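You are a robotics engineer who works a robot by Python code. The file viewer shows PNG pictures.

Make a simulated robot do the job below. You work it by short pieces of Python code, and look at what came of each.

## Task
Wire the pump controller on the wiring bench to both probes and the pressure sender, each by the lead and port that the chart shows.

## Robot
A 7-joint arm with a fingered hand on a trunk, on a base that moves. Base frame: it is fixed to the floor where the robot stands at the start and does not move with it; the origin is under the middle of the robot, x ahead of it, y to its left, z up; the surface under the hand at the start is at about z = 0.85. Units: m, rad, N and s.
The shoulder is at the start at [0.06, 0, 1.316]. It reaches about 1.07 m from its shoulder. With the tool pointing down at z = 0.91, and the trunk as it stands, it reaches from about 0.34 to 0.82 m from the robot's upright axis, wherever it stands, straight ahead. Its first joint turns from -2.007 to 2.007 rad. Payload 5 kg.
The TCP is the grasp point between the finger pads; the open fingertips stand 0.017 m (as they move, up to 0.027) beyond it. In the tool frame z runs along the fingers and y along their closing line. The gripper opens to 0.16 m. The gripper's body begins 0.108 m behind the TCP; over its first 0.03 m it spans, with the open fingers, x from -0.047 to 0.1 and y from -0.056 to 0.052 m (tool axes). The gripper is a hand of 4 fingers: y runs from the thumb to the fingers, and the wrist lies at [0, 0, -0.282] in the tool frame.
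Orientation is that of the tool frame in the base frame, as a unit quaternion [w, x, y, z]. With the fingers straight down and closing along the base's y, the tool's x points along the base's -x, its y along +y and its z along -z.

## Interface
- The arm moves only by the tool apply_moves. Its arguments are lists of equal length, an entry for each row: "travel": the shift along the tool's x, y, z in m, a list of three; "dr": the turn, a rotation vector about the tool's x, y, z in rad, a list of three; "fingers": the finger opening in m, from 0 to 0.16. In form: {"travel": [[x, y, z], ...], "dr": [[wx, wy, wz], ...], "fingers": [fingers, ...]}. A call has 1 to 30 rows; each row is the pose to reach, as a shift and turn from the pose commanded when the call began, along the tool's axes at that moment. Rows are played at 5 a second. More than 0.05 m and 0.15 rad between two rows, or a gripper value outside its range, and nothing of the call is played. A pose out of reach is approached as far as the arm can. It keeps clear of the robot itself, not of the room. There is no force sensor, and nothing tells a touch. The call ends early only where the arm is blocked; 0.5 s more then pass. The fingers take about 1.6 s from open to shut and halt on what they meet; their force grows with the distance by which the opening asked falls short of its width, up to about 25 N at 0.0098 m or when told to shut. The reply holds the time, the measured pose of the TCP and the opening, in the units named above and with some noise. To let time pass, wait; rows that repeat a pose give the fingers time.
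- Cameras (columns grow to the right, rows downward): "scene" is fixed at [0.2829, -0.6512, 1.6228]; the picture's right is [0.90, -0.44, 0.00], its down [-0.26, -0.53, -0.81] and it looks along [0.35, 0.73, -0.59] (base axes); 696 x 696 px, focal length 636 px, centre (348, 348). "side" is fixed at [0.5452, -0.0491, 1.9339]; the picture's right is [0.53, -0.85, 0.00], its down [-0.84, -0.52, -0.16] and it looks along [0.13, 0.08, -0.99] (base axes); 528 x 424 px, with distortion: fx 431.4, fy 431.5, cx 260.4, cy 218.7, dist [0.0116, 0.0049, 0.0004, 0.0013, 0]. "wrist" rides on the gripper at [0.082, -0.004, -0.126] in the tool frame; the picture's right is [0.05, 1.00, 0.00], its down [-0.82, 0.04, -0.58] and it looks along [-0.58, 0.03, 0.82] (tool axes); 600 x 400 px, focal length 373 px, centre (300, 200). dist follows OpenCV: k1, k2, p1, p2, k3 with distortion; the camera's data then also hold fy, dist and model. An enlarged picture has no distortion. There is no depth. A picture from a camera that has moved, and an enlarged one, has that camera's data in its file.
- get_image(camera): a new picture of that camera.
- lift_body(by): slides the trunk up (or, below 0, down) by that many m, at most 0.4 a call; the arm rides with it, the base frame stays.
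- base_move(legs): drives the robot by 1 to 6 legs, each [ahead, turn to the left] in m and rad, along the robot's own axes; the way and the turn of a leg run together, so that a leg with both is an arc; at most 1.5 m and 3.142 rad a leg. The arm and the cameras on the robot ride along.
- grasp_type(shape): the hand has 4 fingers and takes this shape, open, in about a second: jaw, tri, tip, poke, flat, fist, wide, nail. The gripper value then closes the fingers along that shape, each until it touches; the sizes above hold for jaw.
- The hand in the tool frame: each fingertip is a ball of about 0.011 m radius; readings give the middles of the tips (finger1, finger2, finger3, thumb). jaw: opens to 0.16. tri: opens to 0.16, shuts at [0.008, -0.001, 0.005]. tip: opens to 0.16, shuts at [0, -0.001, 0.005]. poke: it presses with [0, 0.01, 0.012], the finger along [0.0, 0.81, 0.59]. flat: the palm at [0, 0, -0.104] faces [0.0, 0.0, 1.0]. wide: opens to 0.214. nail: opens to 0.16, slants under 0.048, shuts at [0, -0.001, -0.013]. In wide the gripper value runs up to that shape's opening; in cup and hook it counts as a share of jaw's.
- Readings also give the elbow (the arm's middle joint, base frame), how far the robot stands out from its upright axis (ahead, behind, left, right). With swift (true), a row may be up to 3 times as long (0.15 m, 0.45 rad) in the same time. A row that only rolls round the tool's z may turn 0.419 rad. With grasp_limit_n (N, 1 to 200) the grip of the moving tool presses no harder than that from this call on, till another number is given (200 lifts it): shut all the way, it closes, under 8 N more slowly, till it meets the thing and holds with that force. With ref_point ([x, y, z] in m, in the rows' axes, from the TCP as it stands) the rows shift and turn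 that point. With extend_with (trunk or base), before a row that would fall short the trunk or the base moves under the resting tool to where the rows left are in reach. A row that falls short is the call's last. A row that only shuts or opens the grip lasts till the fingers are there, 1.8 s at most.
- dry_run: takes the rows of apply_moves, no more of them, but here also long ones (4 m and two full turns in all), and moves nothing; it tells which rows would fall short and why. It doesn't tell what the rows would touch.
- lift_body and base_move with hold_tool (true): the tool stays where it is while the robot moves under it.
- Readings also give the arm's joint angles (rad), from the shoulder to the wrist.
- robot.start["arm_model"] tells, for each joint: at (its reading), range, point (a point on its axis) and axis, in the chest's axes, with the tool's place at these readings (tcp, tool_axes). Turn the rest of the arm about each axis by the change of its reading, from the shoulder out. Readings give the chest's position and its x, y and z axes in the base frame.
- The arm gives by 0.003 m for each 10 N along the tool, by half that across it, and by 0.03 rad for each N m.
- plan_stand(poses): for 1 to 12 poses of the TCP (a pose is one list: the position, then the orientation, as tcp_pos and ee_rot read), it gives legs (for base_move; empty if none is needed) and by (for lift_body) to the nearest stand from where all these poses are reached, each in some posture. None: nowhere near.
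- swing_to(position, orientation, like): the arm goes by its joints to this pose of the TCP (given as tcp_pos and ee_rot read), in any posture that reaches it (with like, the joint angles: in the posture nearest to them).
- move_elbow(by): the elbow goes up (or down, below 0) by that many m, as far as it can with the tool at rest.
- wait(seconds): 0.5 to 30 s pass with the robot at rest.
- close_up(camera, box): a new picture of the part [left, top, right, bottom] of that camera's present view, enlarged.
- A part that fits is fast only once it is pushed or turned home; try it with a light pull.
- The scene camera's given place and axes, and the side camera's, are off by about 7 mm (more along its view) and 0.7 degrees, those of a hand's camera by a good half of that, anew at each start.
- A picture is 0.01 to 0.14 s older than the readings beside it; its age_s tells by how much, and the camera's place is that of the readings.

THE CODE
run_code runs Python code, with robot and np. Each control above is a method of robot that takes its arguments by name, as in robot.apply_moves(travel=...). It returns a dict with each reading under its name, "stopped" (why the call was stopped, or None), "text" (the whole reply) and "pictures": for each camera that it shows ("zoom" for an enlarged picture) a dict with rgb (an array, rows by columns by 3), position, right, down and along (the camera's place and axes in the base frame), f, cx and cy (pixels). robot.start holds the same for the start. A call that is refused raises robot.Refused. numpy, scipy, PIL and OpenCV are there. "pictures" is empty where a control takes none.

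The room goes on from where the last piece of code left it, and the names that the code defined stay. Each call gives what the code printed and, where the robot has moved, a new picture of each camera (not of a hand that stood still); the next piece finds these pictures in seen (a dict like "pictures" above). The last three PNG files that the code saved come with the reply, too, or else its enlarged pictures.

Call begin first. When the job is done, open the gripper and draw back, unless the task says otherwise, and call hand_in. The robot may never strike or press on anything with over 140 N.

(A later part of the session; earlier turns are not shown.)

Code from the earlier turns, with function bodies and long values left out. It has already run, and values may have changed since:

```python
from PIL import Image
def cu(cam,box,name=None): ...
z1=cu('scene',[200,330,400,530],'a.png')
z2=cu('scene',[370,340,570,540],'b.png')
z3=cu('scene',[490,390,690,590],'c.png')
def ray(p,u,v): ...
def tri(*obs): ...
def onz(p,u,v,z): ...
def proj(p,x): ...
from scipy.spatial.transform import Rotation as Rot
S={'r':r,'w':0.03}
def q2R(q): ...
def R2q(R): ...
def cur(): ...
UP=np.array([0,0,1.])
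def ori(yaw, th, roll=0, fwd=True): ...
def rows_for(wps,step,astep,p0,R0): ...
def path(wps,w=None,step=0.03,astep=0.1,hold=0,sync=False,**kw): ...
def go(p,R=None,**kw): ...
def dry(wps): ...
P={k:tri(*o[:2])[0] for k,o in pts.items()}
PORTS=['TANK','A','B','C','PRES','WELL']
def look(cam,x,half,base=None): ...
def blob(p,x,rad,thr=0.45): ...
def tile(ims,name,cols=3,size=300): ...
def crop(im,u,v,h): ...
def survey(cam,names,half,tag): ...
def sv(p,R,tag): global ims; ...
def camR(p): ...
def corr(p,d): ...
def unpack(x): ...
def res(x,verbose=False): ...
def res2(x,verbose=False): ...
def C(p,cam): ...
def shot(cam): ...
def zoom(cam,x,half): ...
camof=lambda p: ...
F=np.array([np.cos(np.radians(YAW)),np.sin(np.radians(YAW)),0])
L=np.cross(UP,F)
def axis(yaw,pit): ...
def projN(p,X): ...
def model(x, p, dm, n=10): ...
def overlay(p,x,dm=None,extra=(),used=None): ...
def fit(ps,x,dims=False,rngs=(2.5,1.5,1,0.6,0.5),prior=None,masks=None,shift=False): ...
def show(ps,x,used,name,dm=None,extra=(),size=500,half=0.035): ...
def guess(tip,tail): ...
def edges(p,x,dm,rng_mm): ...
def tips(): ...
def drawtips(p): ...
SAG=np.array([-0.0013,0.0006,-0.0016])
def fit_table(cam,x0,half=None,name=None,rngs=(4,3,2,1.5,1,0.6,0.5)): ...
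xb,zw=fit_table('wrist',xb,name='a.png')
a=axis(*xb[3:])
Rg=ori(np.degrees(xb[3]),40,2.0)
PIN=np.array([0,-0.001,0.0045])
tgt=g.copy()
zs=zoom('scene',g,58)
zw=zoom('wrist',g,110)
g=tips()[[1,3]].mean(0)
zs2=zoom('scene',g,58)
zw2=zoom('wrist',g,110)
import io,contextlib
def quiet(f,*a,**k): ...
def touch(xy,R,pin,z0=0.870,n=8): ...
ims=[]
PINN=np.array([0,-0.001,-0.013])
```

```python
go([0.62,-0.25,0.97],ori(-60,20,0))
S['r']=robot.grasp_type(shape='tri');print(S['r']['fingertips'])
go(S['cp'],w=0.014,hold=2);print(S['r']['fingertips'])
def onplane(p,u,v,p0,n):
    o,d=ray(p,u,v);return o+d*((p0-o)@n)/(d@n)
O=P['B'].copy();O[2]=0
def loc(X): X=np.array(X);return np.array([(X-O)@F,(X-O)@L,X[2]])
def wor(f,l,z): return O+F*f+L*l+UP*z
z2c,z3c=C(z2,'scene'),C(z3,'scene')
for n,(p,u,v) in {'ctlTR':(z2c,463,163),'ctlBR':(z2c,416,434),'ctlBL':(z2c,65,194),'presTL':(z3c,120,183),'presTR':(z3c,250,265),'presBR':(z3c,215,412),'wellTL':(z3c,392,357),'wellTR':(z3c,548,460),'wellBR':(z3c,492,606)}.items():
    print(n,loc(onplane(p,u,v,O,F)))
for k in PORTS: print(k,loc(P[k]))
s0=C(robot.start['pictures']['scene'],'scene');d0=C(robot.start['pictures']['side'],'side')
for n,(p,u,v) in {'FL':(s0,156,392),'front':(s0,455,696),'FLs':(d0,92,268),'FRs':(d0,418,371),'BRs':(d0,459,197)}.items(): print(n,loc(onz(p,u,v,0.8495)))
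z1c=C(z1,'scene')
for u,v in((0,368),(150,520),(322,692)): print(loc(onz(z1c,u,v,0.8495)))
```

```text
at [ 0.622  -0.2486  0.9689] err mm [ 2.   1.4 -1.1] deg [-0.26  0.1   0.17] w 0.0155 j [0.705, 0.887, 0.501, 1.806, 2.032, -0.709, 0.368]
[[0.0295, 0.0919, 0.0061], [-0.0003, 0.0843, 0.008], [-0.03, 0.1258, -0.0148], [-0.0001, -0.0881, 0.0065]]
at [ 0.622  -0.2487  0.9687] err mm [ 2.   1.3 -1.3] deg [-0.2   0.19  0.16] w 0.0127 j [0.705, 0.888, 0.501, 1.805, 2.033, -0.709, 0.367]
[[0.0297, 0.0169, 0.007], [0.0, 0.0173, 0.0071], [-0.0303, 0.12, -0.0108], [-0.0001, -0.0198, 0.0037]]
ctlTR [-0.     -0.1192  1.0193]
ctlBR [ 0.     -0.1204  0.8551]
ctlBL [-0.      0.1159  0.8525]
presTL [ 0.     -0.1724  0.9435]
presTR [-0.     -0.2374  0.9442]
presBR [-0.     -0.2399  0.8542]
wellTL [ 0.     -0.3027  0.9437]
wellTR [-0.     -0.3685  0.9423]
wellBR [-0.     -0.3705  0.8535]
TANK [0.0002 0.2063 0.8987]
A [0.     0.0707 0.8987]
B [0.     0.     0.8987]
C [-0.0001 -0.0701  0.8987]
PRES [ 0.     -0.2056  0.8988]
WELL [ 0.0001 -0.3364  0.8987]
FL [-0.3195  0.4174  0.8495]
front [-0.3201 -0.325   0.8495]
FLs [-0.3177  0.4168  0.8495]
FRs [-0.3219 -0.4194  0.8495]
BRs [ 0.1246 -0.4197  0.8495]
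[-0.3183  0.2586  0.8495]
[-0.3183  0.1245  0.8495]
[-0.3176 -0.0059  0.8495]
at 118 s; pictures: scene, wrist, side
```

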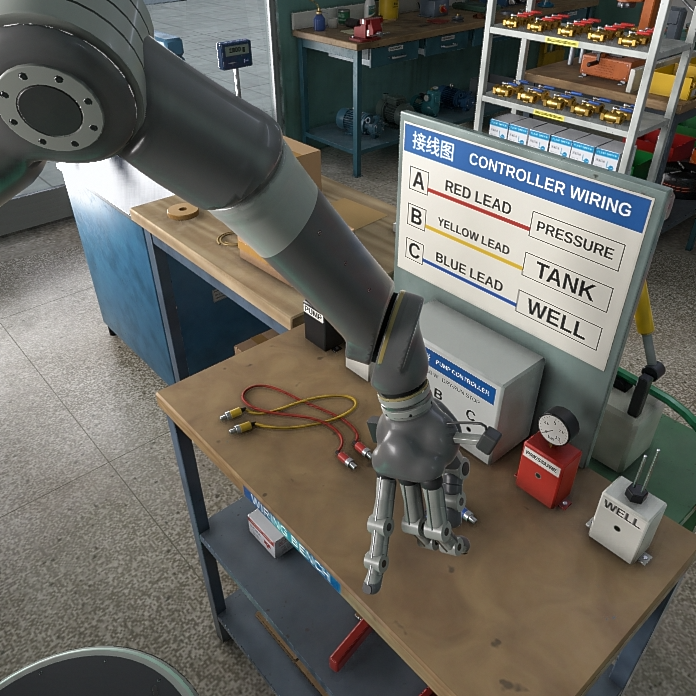

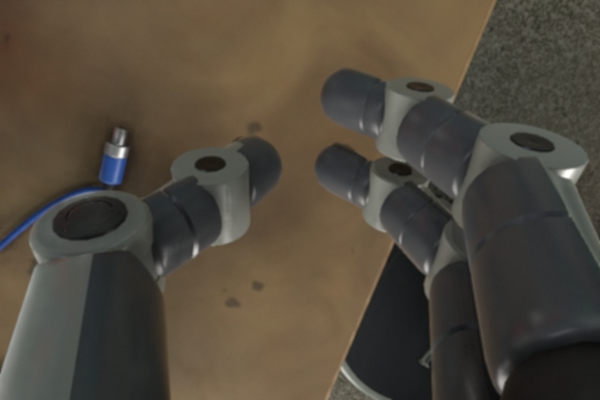

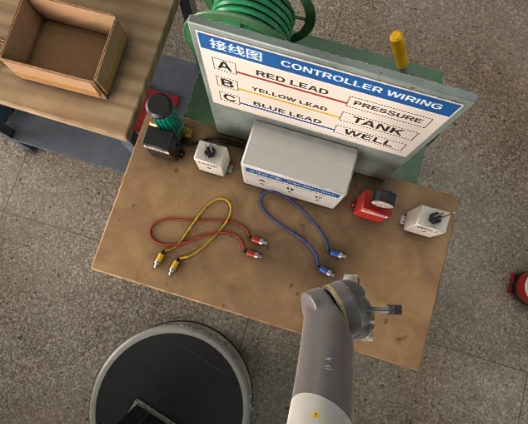

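```python
S['r']=robot.grasp_type(shape='tip');S['w']=0.026
xb,_=fit_table('side',xb,name='a.png',rngs=(6,4,3,2,1.5,1,0.8))
def hover(x,back=0.019,th=0,roll=-1,z=0.90,pin=PIN,w=0.026,fwd=True,step=0.03):
    a=axis(x[3],0);R=ori(np.degrees(x[3]),th,roll,fwd);t=x[:3]-back*a;t[2]=z
    return go(t-R@pin-SAG,R,w=w,hold=1,step=step)
hover(xb,z=0.95);hover(xb,z=0.885)
xb,zw=fit_table('wrist',xb,name='b.png',half=110)
```

```text
side [ 0.6686 -0.1825  0.856 ] -88.5 used 0.72
at [ 0.6671 -0.1608  0.9551] err mm [-1.2  3.3 -1. ] deg [0.23 0.27 0.15] w 0.0456 j [0.71, 1.089, 0.688, 1.477, 2.59, -1.014, 0.499]
at [ 0.6681 -0.1625  0.8892] err mm [-0.2  1.6 -1.9] deg [0.06 0.27 0.15] w 0.0238 j [0.675, 1.204, 0.635, 1.421, 2.513, -0.93, 0.49]
wrist [ 0.6675 -0.1805  0.856 ] -88.5 used 0.97
at 122 s; pictures: scene, wrist, side, a.png, b.png
```

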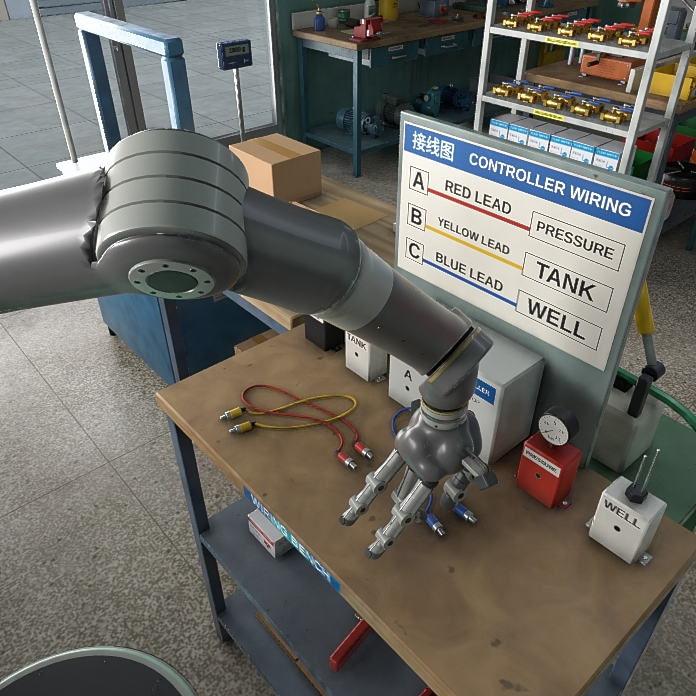

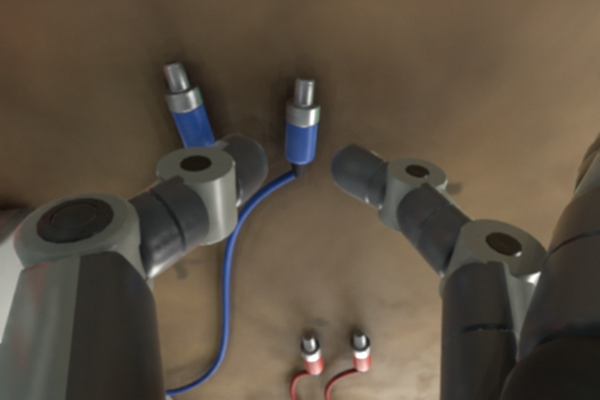

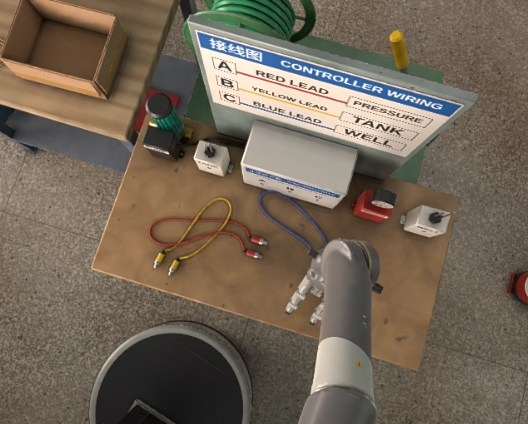

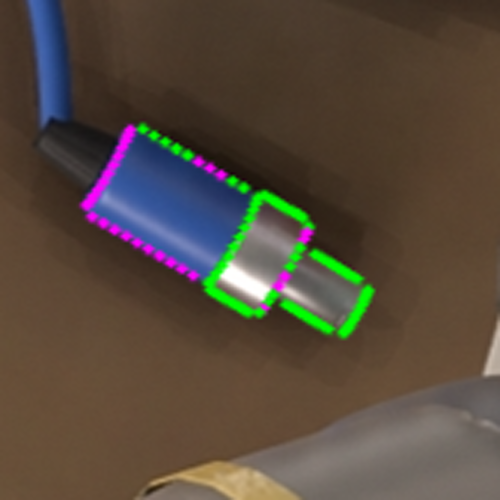

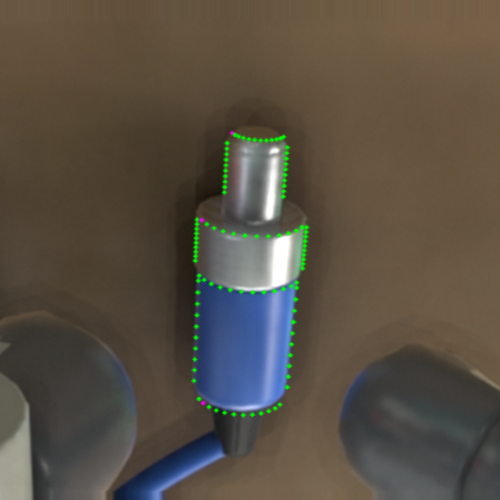

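```python
hover(xb,back=0.016,z=0.875,w=0.019,step=0.01)
hover(xb,back=0.016,z=0.8615,w=0.019,step=0.004);print(tips()[:,2])
go(S['cp'],w=0.0,grasp_limit_n=5,hold=1);print(S['r']['fingertips'],tips()[:,2])
g=tips()[[1,3]].mean(0)
zs=zoom('scene',g,58);zw=zoom('wrist',g,110)
go(S['cp']+[0,0,0.022],step=0.004,hold=2);print(S['r']['fingertips'])
g=tips()[[1,3]].mean(0)
zs2=zoom('scene',g,58);zw2=zoom('wrist',g,110)
tile([zs['rgb'],zs2['rgb']],'a.png',2,600);tile([zw['rgb'],zw2['rgb']],'b.png',2,600)
```

```text
at [ 0.6681 -0.1637  0.8797] err mm [ 0.7  1.4 -1.4] deg [0.23 0.27 0.16] w 0.0177 j [0.674, 1.22, 0.628, 1.417, 2.501, -0.916, 0.489]
at [ 0.6687 -0.1646  0.8676] err mm [1.3 0.5 0. ] deg [-0.02  0.19 -0.  ] w 0.0189 j [0.667, 1.243, 0.62, 1.401, 2.489, -0.904, 0.487]
[0.8783 0.862  0.8807 0.8636]
at [ 0.6685 -0.164   0.8696] err mm [1.1 1.1 2. ] deg [-0.01  0.03 -0.  ] w 0.007 j [0.667, 1.241, 0.62, 1.403, 2.487, -0.901, 0.487]
[[0.0305, 0.1233, -0.014], [0.0004, 0.0147, 0.0068], [-0.0301, 0.1242, -0.0137], [0.0005, -0.017, 0.0052]] [0.8815 0.8626 0.8812 0.8647]
at [ 0.6653 -0.1639  0.8891] err mm [-2.1  1.2 -0.5] deg [-0.18  0.35 -0.  ] w 0.0076 j [0.679, 1.203, 0.634, 1.426, 2.51, -0.925, 0.49]
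[[0.0306, 0.1006, 0.0022], [-0.0001, 0.0141, 0.0067], [-0.0294, 0.0998, 0.0021], [-0.0003, -0.0159, 0.004]]
at 127 s; pictures: scene, wrist, side, a.png, b.png
```

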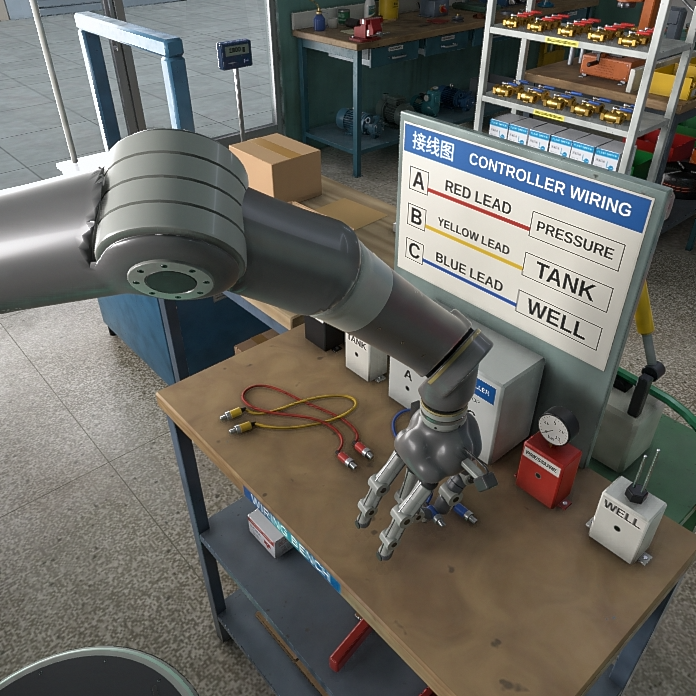

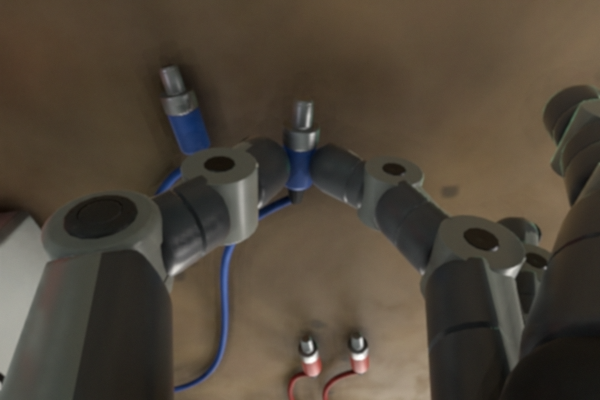

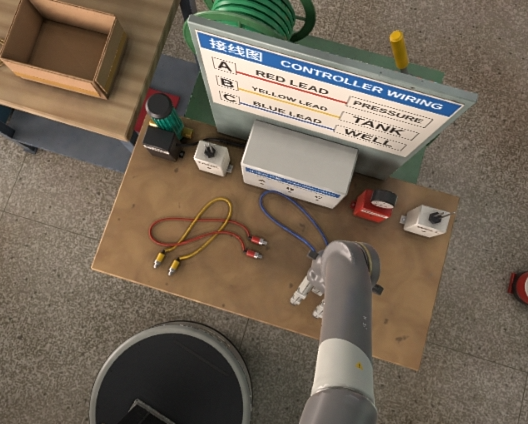

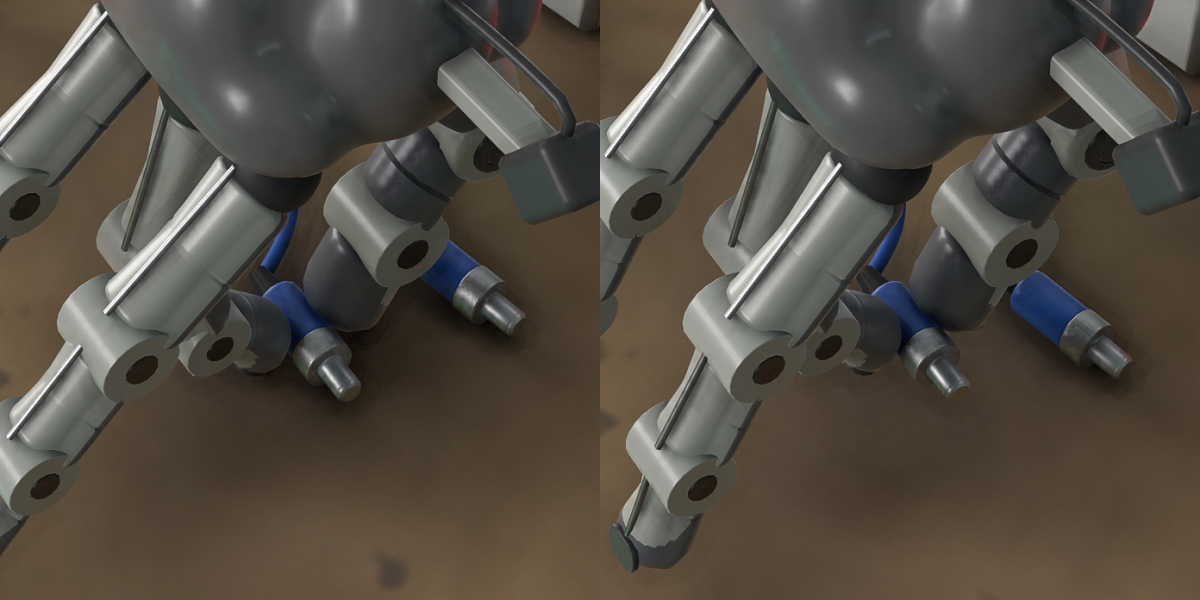

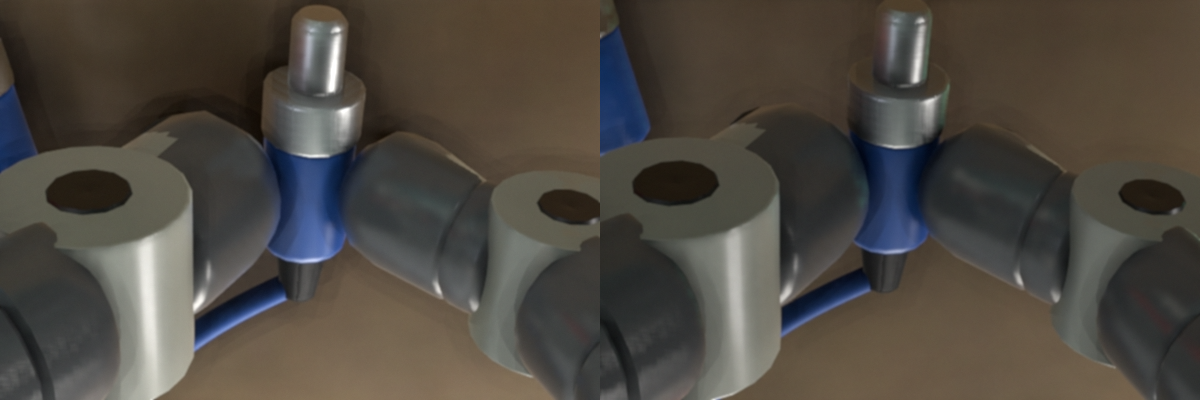

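```python
def pose(f,l,z,yaw,th,roll=0,pin=PIN):
    R=ori(yaw,th,roll);return wor(f,l,z)-R@pin-SAG,R
for l in (-0.25,-0.1,0.15):
  for yw in (-20,-45):
    print('stage',l,yw);dry([pose(-0.28,l,0.95,yw,20),pose(-0.28,l,0.90,yw,72),pose(-0.28,l,0.862,yw,72),pose(-0.28,l,0.92,yw,72),pose(-0.1,l,0.92,15,72),pose(-0.02,l,0.90,15,72)])
```

```text
stage -0.25 -20
every row is in reach
fingertips at the last pose, as now bent (base frame): [[0.862, -0.334, 0.93], [0.834, -0.252, 0.9], [0.844, -0.339, 0.873], [0.824, -0.224, 0.901]]
stage -0.25 -45
every row is in reach
fingertips at the last pose, as now bent (base frame): [[0.862, -0.334, 0.93], [0.834, -0.252, 0.9], [0.844, -0.339, 0.873], [0.824, -0.224, 0.901]]
stage -0.1 -20
every row is in reach
fingertips at the last pose, as now bent (base frame): [[0.822, -0.189, 0.93], [0.795, -0.108, 0.9], [0.804, -0.194, 0.873], [0.785, -0.079, 0.901]]
stage -0.1 -45
every row is in reach
fingertips at the last pose, as now bent (base frame): [[0.822, -0.189, 0.93], [0.795, -0.108, 0.9], [0.804, -0.194, 0.873], [0.785, -0.079, 0.901]]
stage 0.15 -20
every row is in reach
fingertips at the last pose, as now bent (base frame): [[0.757, 0.052, 0.93], [0.73, 0.134, 0.9], [0.739, 0.047, 0.873], [0.72, 0.162, 0.901]]
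stage 0.15 -45
every row is in reach
fingertips at the last pose, as now bent (base frame): [[0.757, 0.052, 0.93], [0.73, 0.134, 0.9], [0.739, 0.047, 0.873], [0.72, 0.162, 0.901]]
at 127 s; pictures: scene, wrist, side
```

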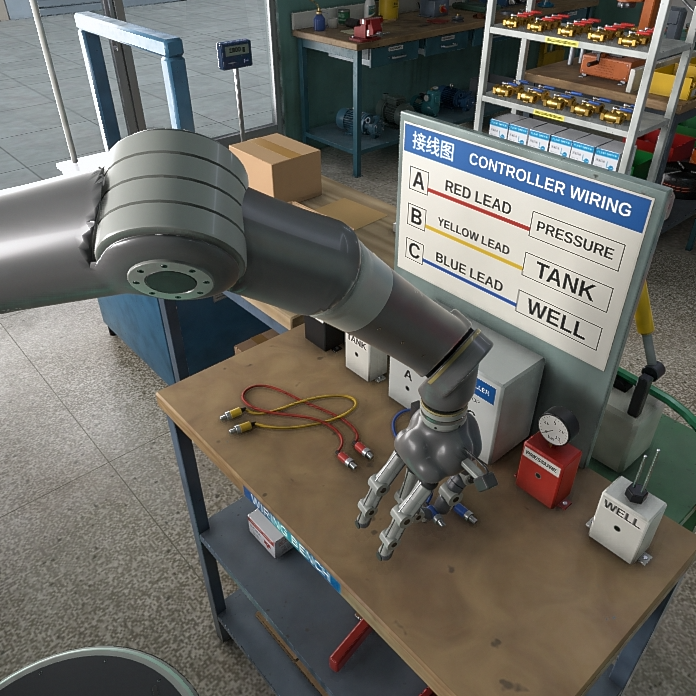

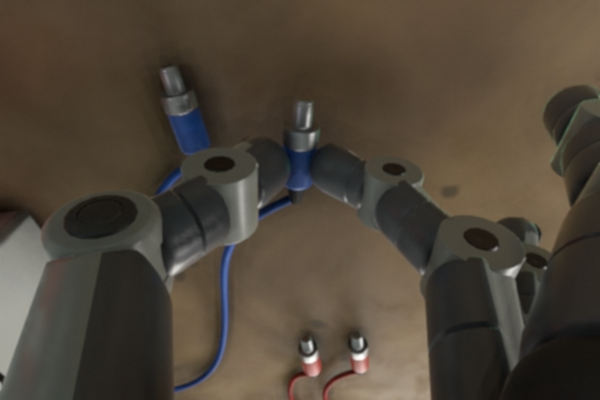

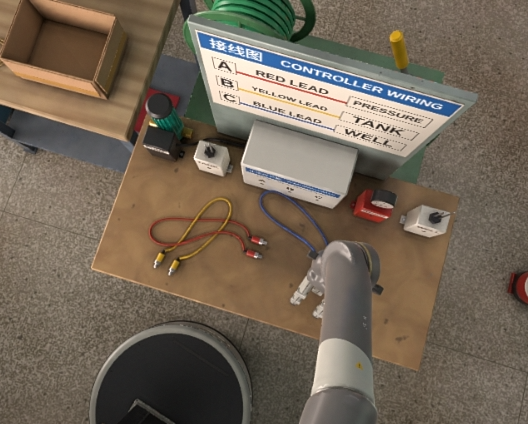

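```python
print(loc(tips()[[1,3]].mean(0)))
path([pose(-0.24,-0.22,0.880,-70,0,-1),pose(-0.275,-0.25,0.878,-25,0,-1)],step=0.015,astep=0.06,hold=1)
print(S['r']['fingertips'])
g=tips()[[1,3]].mean(0);zw=zoom('wrist',g,110);Image.fromarray(zw['rgb']).save('a.png')
```

```text
[-0.1565 -0.1352  0.8838]
at [ 0.5818 -0.3047  0.8816] err mm [-0.6  2.1 -2.5] deg [-0.28  0.05 -0.07] w 0.0076 j [1.11, 1.314, 0.871, 1.503, 2.251, -1.068, -0.684]
[[0.0306, 0.1006, 0.0022], [-0.0001, 0.0141, 0.0067], [-0.0294, 0.0998, 0.0021], [-0.0003, -0.0159, 0.004]]
at 132 s; pictures: scene, wrist, side, a.png
```

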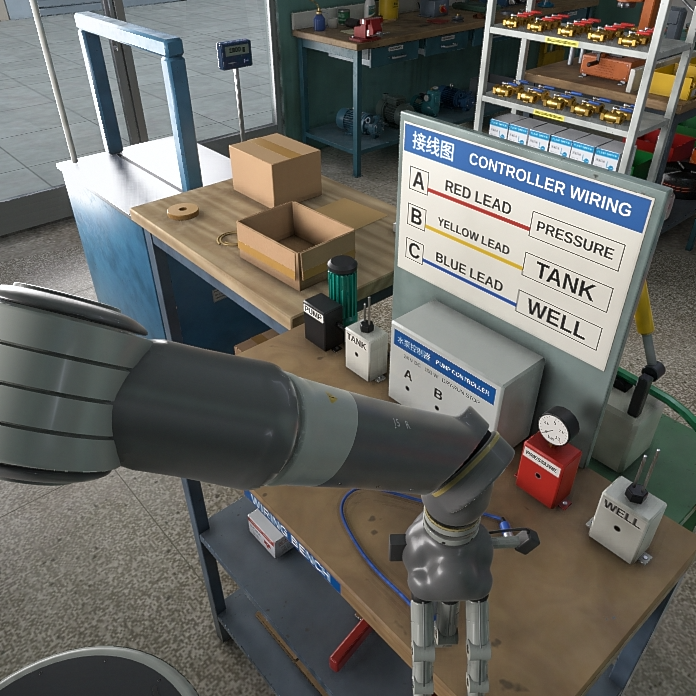

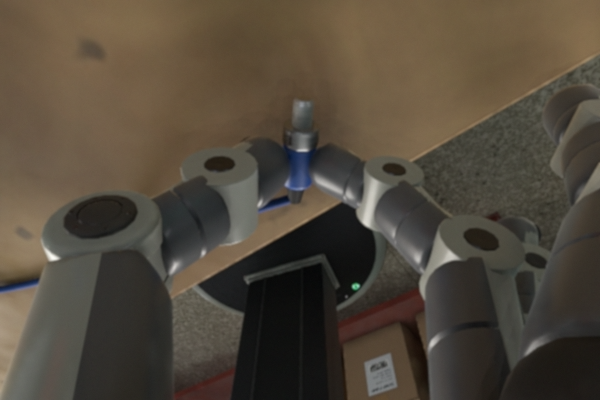

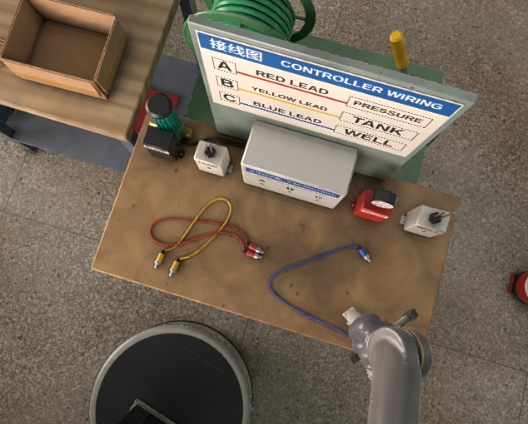

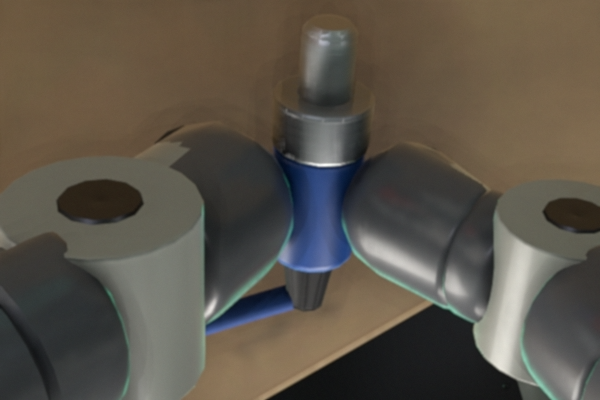

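```python
path([pose(-0.268,-0.25,0.872,-25,0,-1),pose(-0.268,-0.25,0.8645,-25,0,-1)],step=0.004,hold=1)
go(S['cp'],w=0.013);go(S['cp'],w=0.022,hold=2)
go(S['cp']+[0,0,0.025],step=0.008,hold=1)
x0=np.r_[wor(-0.268,-0.25,0.856)+0.016*axis(np.radians(-25),0),np.radians(-25),0]
xb,zw=fit_table('wrist',x0,name='b.png',half=110);print(loc(xb[:3]))
```

```text
at [ 0.5884 -0.3037  0.8693] err mm [-0.8  1.3 -1.3] deg [-0.12  0.25  0.29] w 0.0076 j [1.086, 1.346, 0.862, 1.464, 2.246, -1.066, -0.696]
at [ 0.5884 -0.3039  0.8697] err mm [-0.8  1.1 -0.9] deg [-0.15  0.13  0.29] w 0.0111 j [1.086, 1.344, 0.862, 1.466, 2.246, -1.065, -0.695]
at [ 0.5883 -0.3039  0.8697] err mm [-0.9  1.1 -0.9] deg [-0.15  0.13  0.29] w 0.0209 j [1.086, 1.344, 0.862, 1.466, 2.246, -1.065, -0.695]
at [ 0.5886 -0.3035  0.8951] err mm [-0.6  1.5 -0.5] deg [-0.15  0.13  0.29] w 0.0212 j [1.098, 1.3, 0.88, 1.492, 2.281, -1.089, -0.691]
wrist [ 0.601  -0.3165  0.856 ] -43.3 used 0.42
[-0.2591 -0.2659  0.856 ]
at 137 s; pictures: scene, wrist, side, b.png
```

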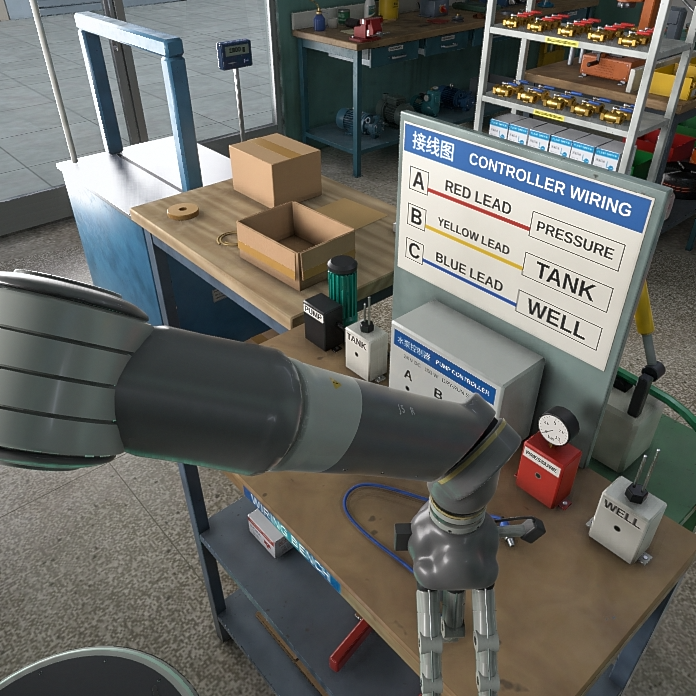

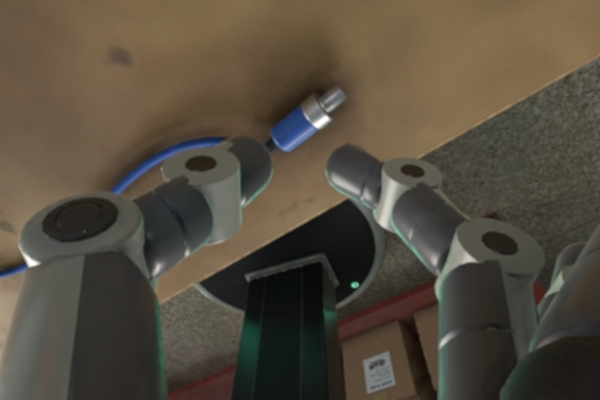

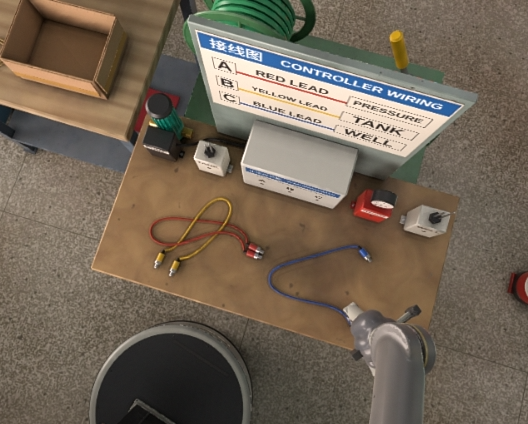

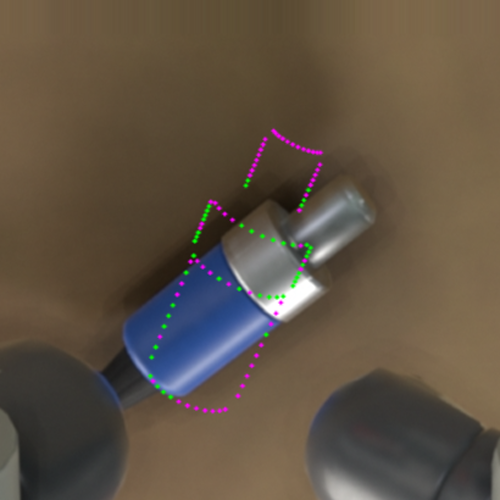

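```python
pw=shot('wrist')
xb,zw=fit_table('wrist',guess(onz(pw,339,95,0.856),onz(pw,268,147,0.856)),name='a.png',half=110);print(loc(xb[:3]))
go(S['cp']+[0,0,0.06],hold=0)
yb=np.degrees(xb[3]);g=xb[:3]-0.021*axis(xb[3],0);gl=loc(g);print(gl)
path([pose(gl[0],gl[1],0.95,yb,65,0)],hold=1)
S['r']=robot.move_elbow(by=0.15);print(S['r']['text'])
```

```text
wrist [ 0.5955 -0.3197  0.856 ] -71.1 used 0.98
[-0.2652 -0.2675  0.856 ]
at [ 0.5904 -0.303   0.9552] err mm [ 1.2  2.  -0.4] deg [-0.15  0.13  0.29] w 0.0212 j [1.134, 1.204, 0.944, 1.538, 2.367, -1.171, -0.681]
[-0.2667 -0.2466  0.856 ]
at [ 0.5875 -0.296   0.9535] err mm [-0.2  0.9 -0. ] deg [-0.08  0.29  0.5 ] w 0.0212 j [0.52, 1.175, 0.424, 1.93, 1.477, -1.686, 1.775]
time_s: 142.5
tcp_pos: [0.5876, -0.2964, 0.953]
ee_rot: [0.314, 0.687, -0.49, 0.436]
width: 0.0212
shape: tip
fingertips: [[0.0301, 0.1249, -0.015], [0.0002, 0.0208, 0.0059], [-0.0298, 0.1234, -0.0152], [-0.0004, -0.0242, 0.004]]
joint angles: [0.241, 1.101, 0.127, 1.929, 1.518, -1.4, 1.796]
elbow: [0.4125, -0.0811, 1.4553]
out of reach, approached as far as the arm can: row 1
trunk travel left (down, up): [-0.925, 0.065]
robot x, y, heading: [0.0037, -0.0011, 0.003]
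stands out: [0.651, 0.302, 0.345, 0.352]
chest position: [-0.0004, 0.0003, 1.3153]
chest axes: [[1.0, 0.0, 0.0], [0.0, 1.0, 0.0003], [0.0, -0.0003, 1.0]]
at 143 s; pictures: scene, wrist, side, a.png
```

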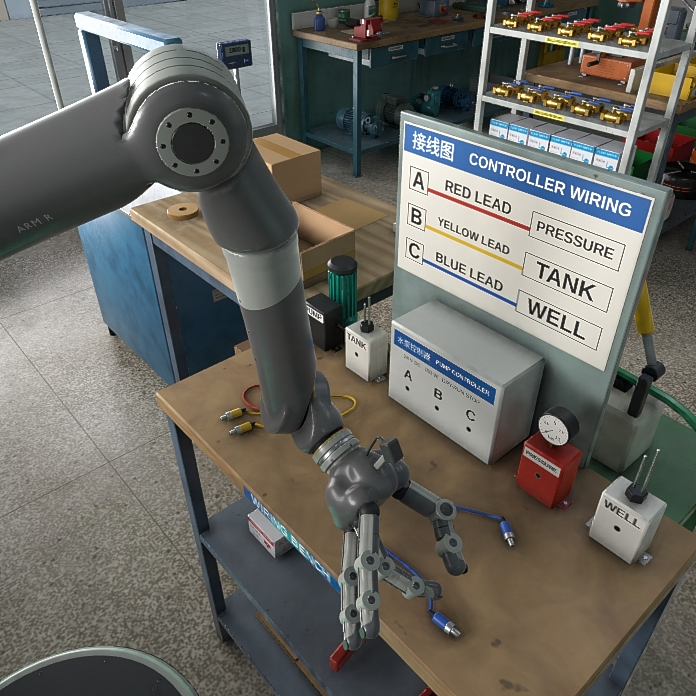

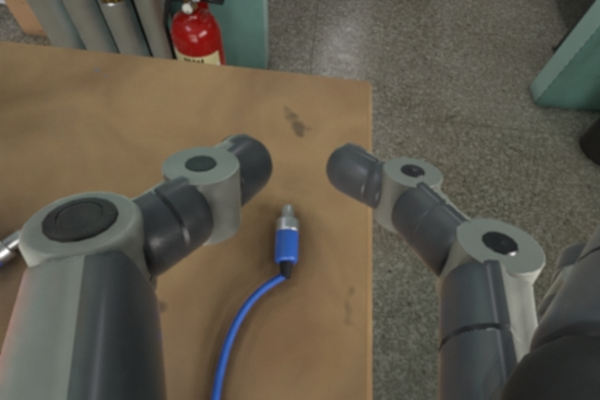

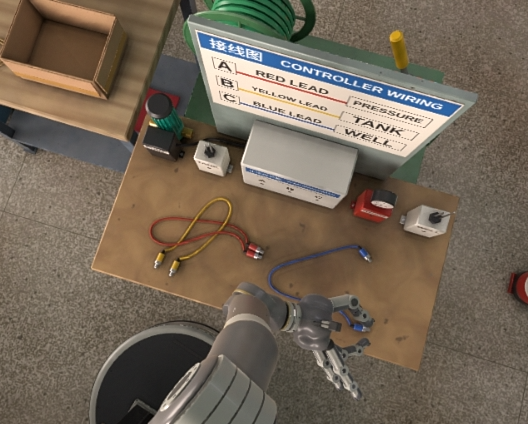

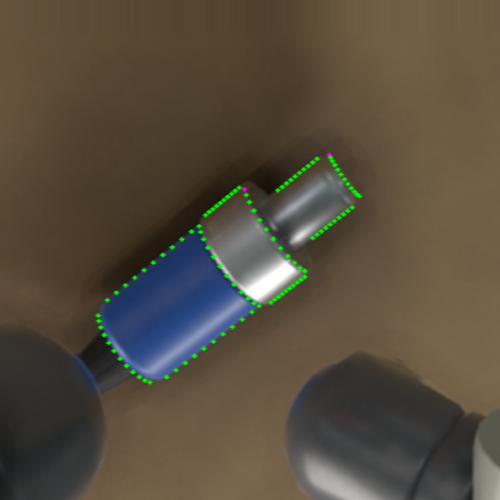

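```python
tp=np.array(robot.start['tcp_pos']);tR=q2R(robot.start['ee_rot'])
for u,v in((407,178),(408,145),(397,180)):
    for y in (0,-0.015): print('scene',y,tR.T@(onplane(s0,u,v,tp+tR[:,1]*y,tR[:,1])-tp))
for u,v in((366,328),(379,337)):
    for z in (-0.14,-0.17): print('side',z,tR.T@(onz(d0,u,v,tp[2]-z)-tp))
tile([crop(s0['rgb'],370,170,70),crop(d0['rgb'],350,350,50)],'a.png',2,500)
zs=zoom('scene',cur()[0]-0.1*S['cR'][:,2],130);Image.fromarray(zs['rgb']).save('b.png')
```

```text
scene 0 [-0.0673  0.     -0.1242]
scene -0.015 [-0.0581 -0.015  -0.131 ]
scene 0 [-0.0666  0.     -0.1545]
scene -0.015 [-0.0574 -0.015  -0.1603]
scene 0 [-0.0569  0.     -0.1242]
scene -0.015 [-0.048 -0.015 -0.131]
side -0.14 [-0.0604  0.0028 -0.1399]
side -0.17 [-0.0589  0.0103 -0.1699]
side -0.14 [-0.0595 -0.0149 -0.1399]
side -0.17 [-0.0581 -0.0063 -0.1699]
at 143 s; pictures: a.png, b.png
```

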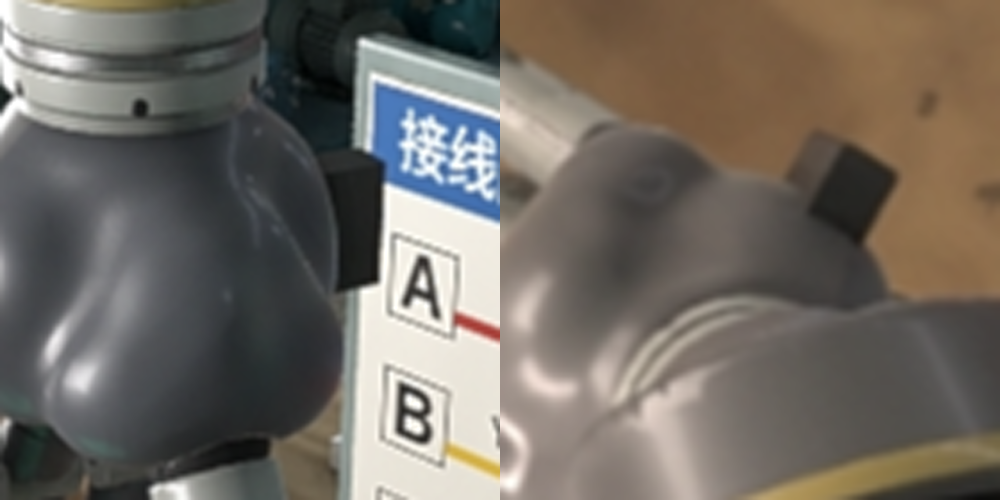

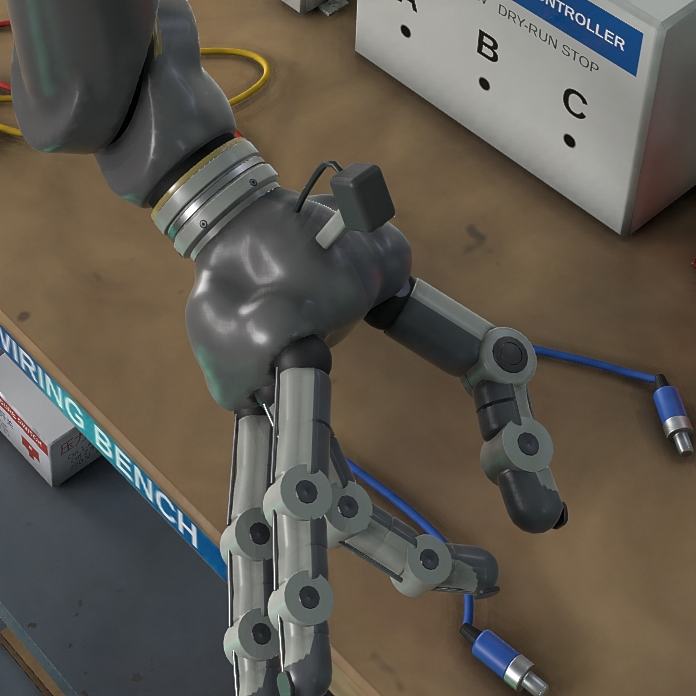

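```python
S['cp'],S['cR']=pose(gl[0],gl[1],0.95,yb,65,0)
hover(xb,back=0.020,th=65,roll=-1.5,z=0.89,w=0.024,step=0.015)
xb,zw=fit_table('wrist',xb,name='a.png',half=110)
hover(xb,back=0.020,th=65,roll=-1.5,z=0.872,w=0.020,step=0.006)
for i in range(6):
    go(S['cp']-[0,0,0.002],hold=1);print(tips()[:,2])
    if cur()[0][2]-S['cp'][2]>0.0008: break
g=tips()[[1,3]].mean(0)
zs=zoom('scene',g,90);zw=zoom('wrist',g,110);Image.fromarray(zs['rgb']).save('b.png');Image.fromarray(zw['rgb']).save('c.png')
```

```text
at [ 0.5881 -0.2975  0.893 ] err mm [ 0.1  0.3 -0.5] deg [ 0.12  0.17 -0.12] w 0.0227 j [0.222, 1.248, 0.098, 1.827, 1.48, -1.396, 1.881]
wrist [ 0.5999 -0.3182  0.856 ] -71.0 used 0.86
at [ 0.593  -0.2955  0.8745] err mm [ 0.6  0.9 -1. ] deg [ 0.04  0.15 -0.2 ] w 0.0201 j [0.211, 1.297, 0.094, 1.777, 1.485, -1.395, 1.878]
at [ 0.5937 -0.2962  0.8725] err mm [ 1.3  0.2 -1. ] deg [ 0.07  0.2  -0.14] w 0.0201 j [0.211, 1.3, 0.093, 1.773, 1.484, -1.393, 1.88]
[0.9032 0.8695 0.8491 0.8717]
at [ 0.5929 -0.2951  0.871 ] err mm [ 0.5  1.3 -0.5] deg [ 0.07  0.2  -0.14] w 0.0201 j [0.211, 1.304, 0.093, 1.77, 1.482, -1.393, 1.881]
[0.9017 0.868  0.8476 0.8702]
at [ 0.5925 -0.2955  0.8685] err mm [ 0.1  0.9 -1. ] deg [ 0.07  0.2  -0.14] w 0.0201 j [0.209, 1.311, 0.091, 1.765, 1.482, -1.393, 1.881]
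[0.8992 0.8655 0.8451 0.8677]
at [ 0.5922 -0.2952  0.8684] err mm [-0.2  1.2  0.9] deg [ 0.07  0.2  -0.14] w 0.0201 j [0.208, 1.312, 0.091, 1.766, 1.482, -1.393, 1.887]
[0.8991 0.8654 0.845  0.8676]
at 147 s; pictures: scene, wrist, side, a.png, b.png, c.png
```

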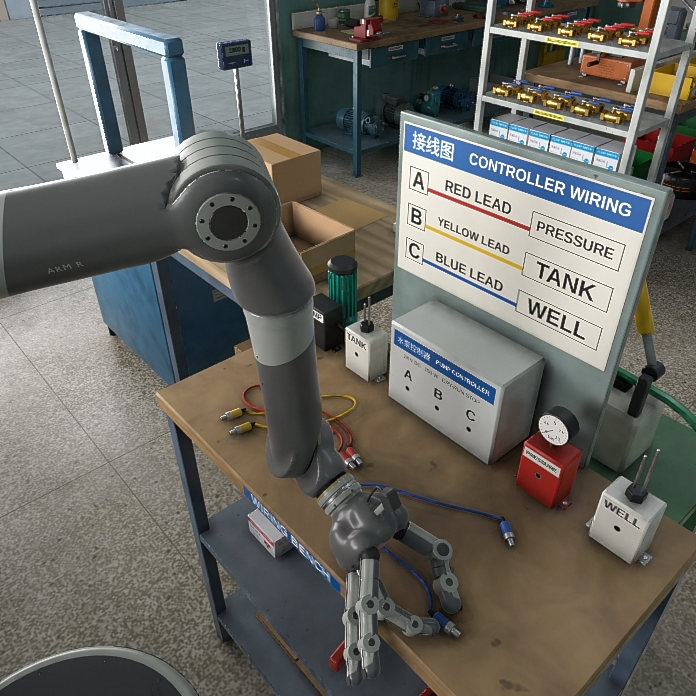

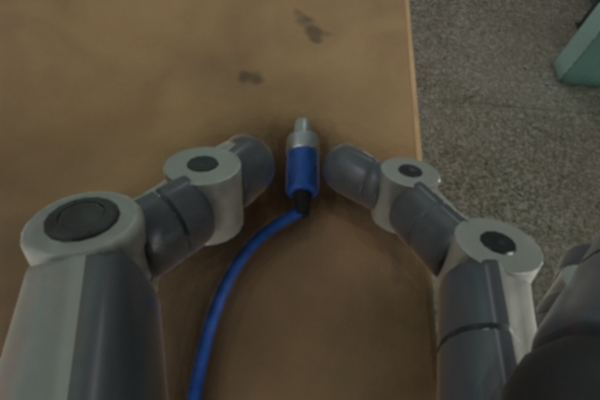

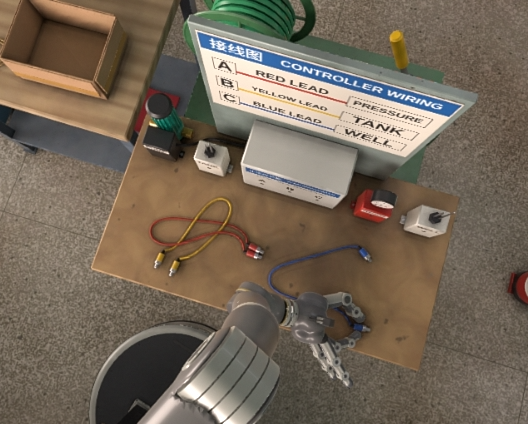

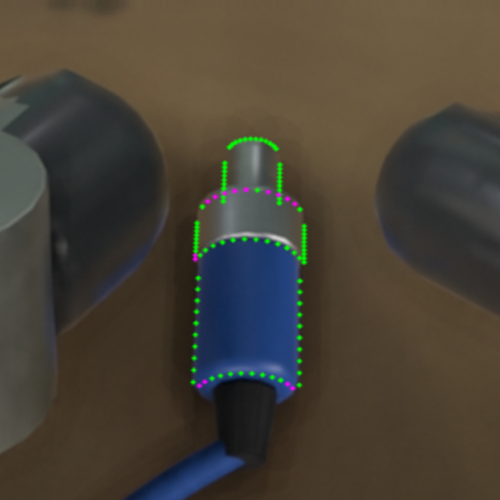

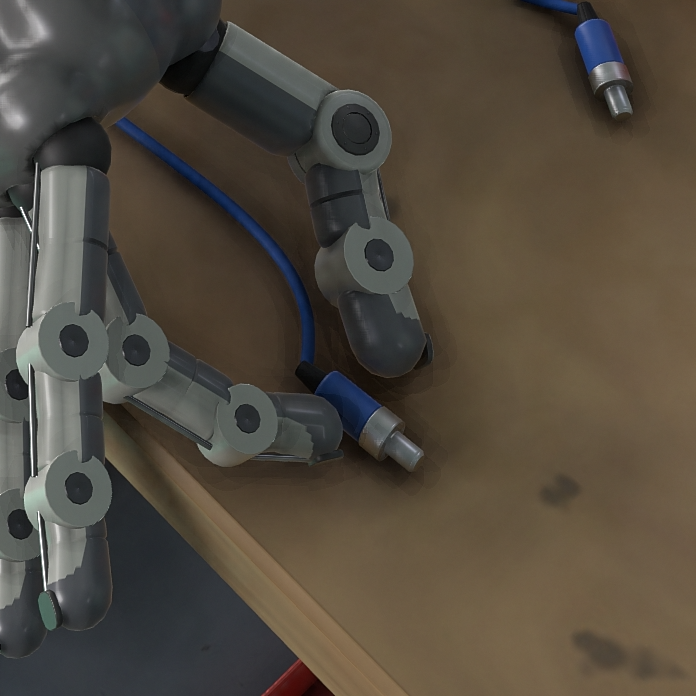

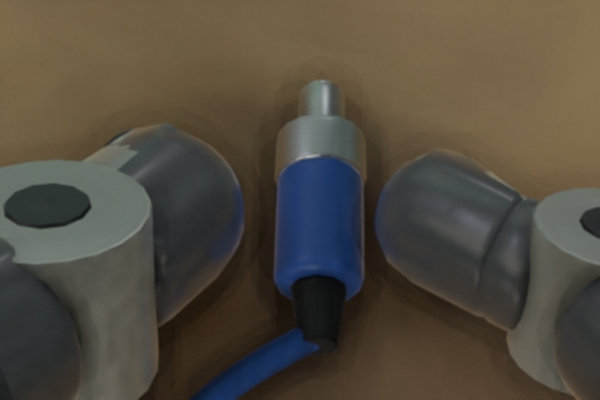

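```python
for i in range(3):
    go(S['cp']-[0,0,0.0015],hold=2);print(tips()[:,2],S['r']['fingertips'],np.degrees(Rot.from_matrix(S['cR'].T@cur()[1]).as_rotvec()))
g=tips()[[1,3]].mean(0)
zs=zoom('scene',g,58);zw=zoom('wrist',g,110);zd=zoom('side',g,44)
Image.fromarray(zs['rgb']).save('a.png');Image.fromarray(zw['rgb']).save('b.png');Image.fromarray(zd['rgb']).save('c.png')
```

```text
at [ 0.5912 -0.2939  0.8666] err mm [-1.2  2.5  0.6] deg [ 0.07  0.2  -0.14] w 0.0201 j [0.208, 1.318, 0.089, 1.761, 1.482, -1.393, 1.887]
[0.8973 0.8636 0.8432 0.8658] [[0.0301, 0.1249, -0.015], [0.0002, 0.0199, 0.0063], [-0.0295, 0.1249, -0.0147], [0.0005, -0.023, 0.0041]] [-0.203  -0.1293 -0.0938]
at [ 0.5926 -0.2961  0.8643] err mm [ 0.2  0.3 -0.2] deg [ 0.09  0.12 -0.28] w 0.02 j [0.208, 1.321, 0.089, 1.758, 1.48, -1.393, 1.888]
[0.8948 0.8613 0.8408 0.8636] [[0.0301, 0.1249, -0.015], [0.0002, 0.0199, 0.0063], [-0.0295, 0.1249, -0.0147], [0.0005, -0.023, 0.0041]] [-0.2886 -0.1131  0.0411]
at [ 0.5927 -0.2962  0.864 ] err mm [0.3 0.2 1. ] deg [-0.09 -0.19 -0.1 ] w 0.0207 j [0.206, 1.325, 0.086, 1.756, 1.48, -1.396, 1.895]
[0.894  0.861  0.8398 0.8634] [[0.0301, 0.1249, -0.015], [0.0002, 0.0199, 0.0063], [-0.0295, 0.1249, -0.0147], [0.0005, -0.023, 0.0041]] [-0.024   0.1503  0.1747]
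at 150 s; pictures: scene, wrist, side, a.png, b.png, c.png
```

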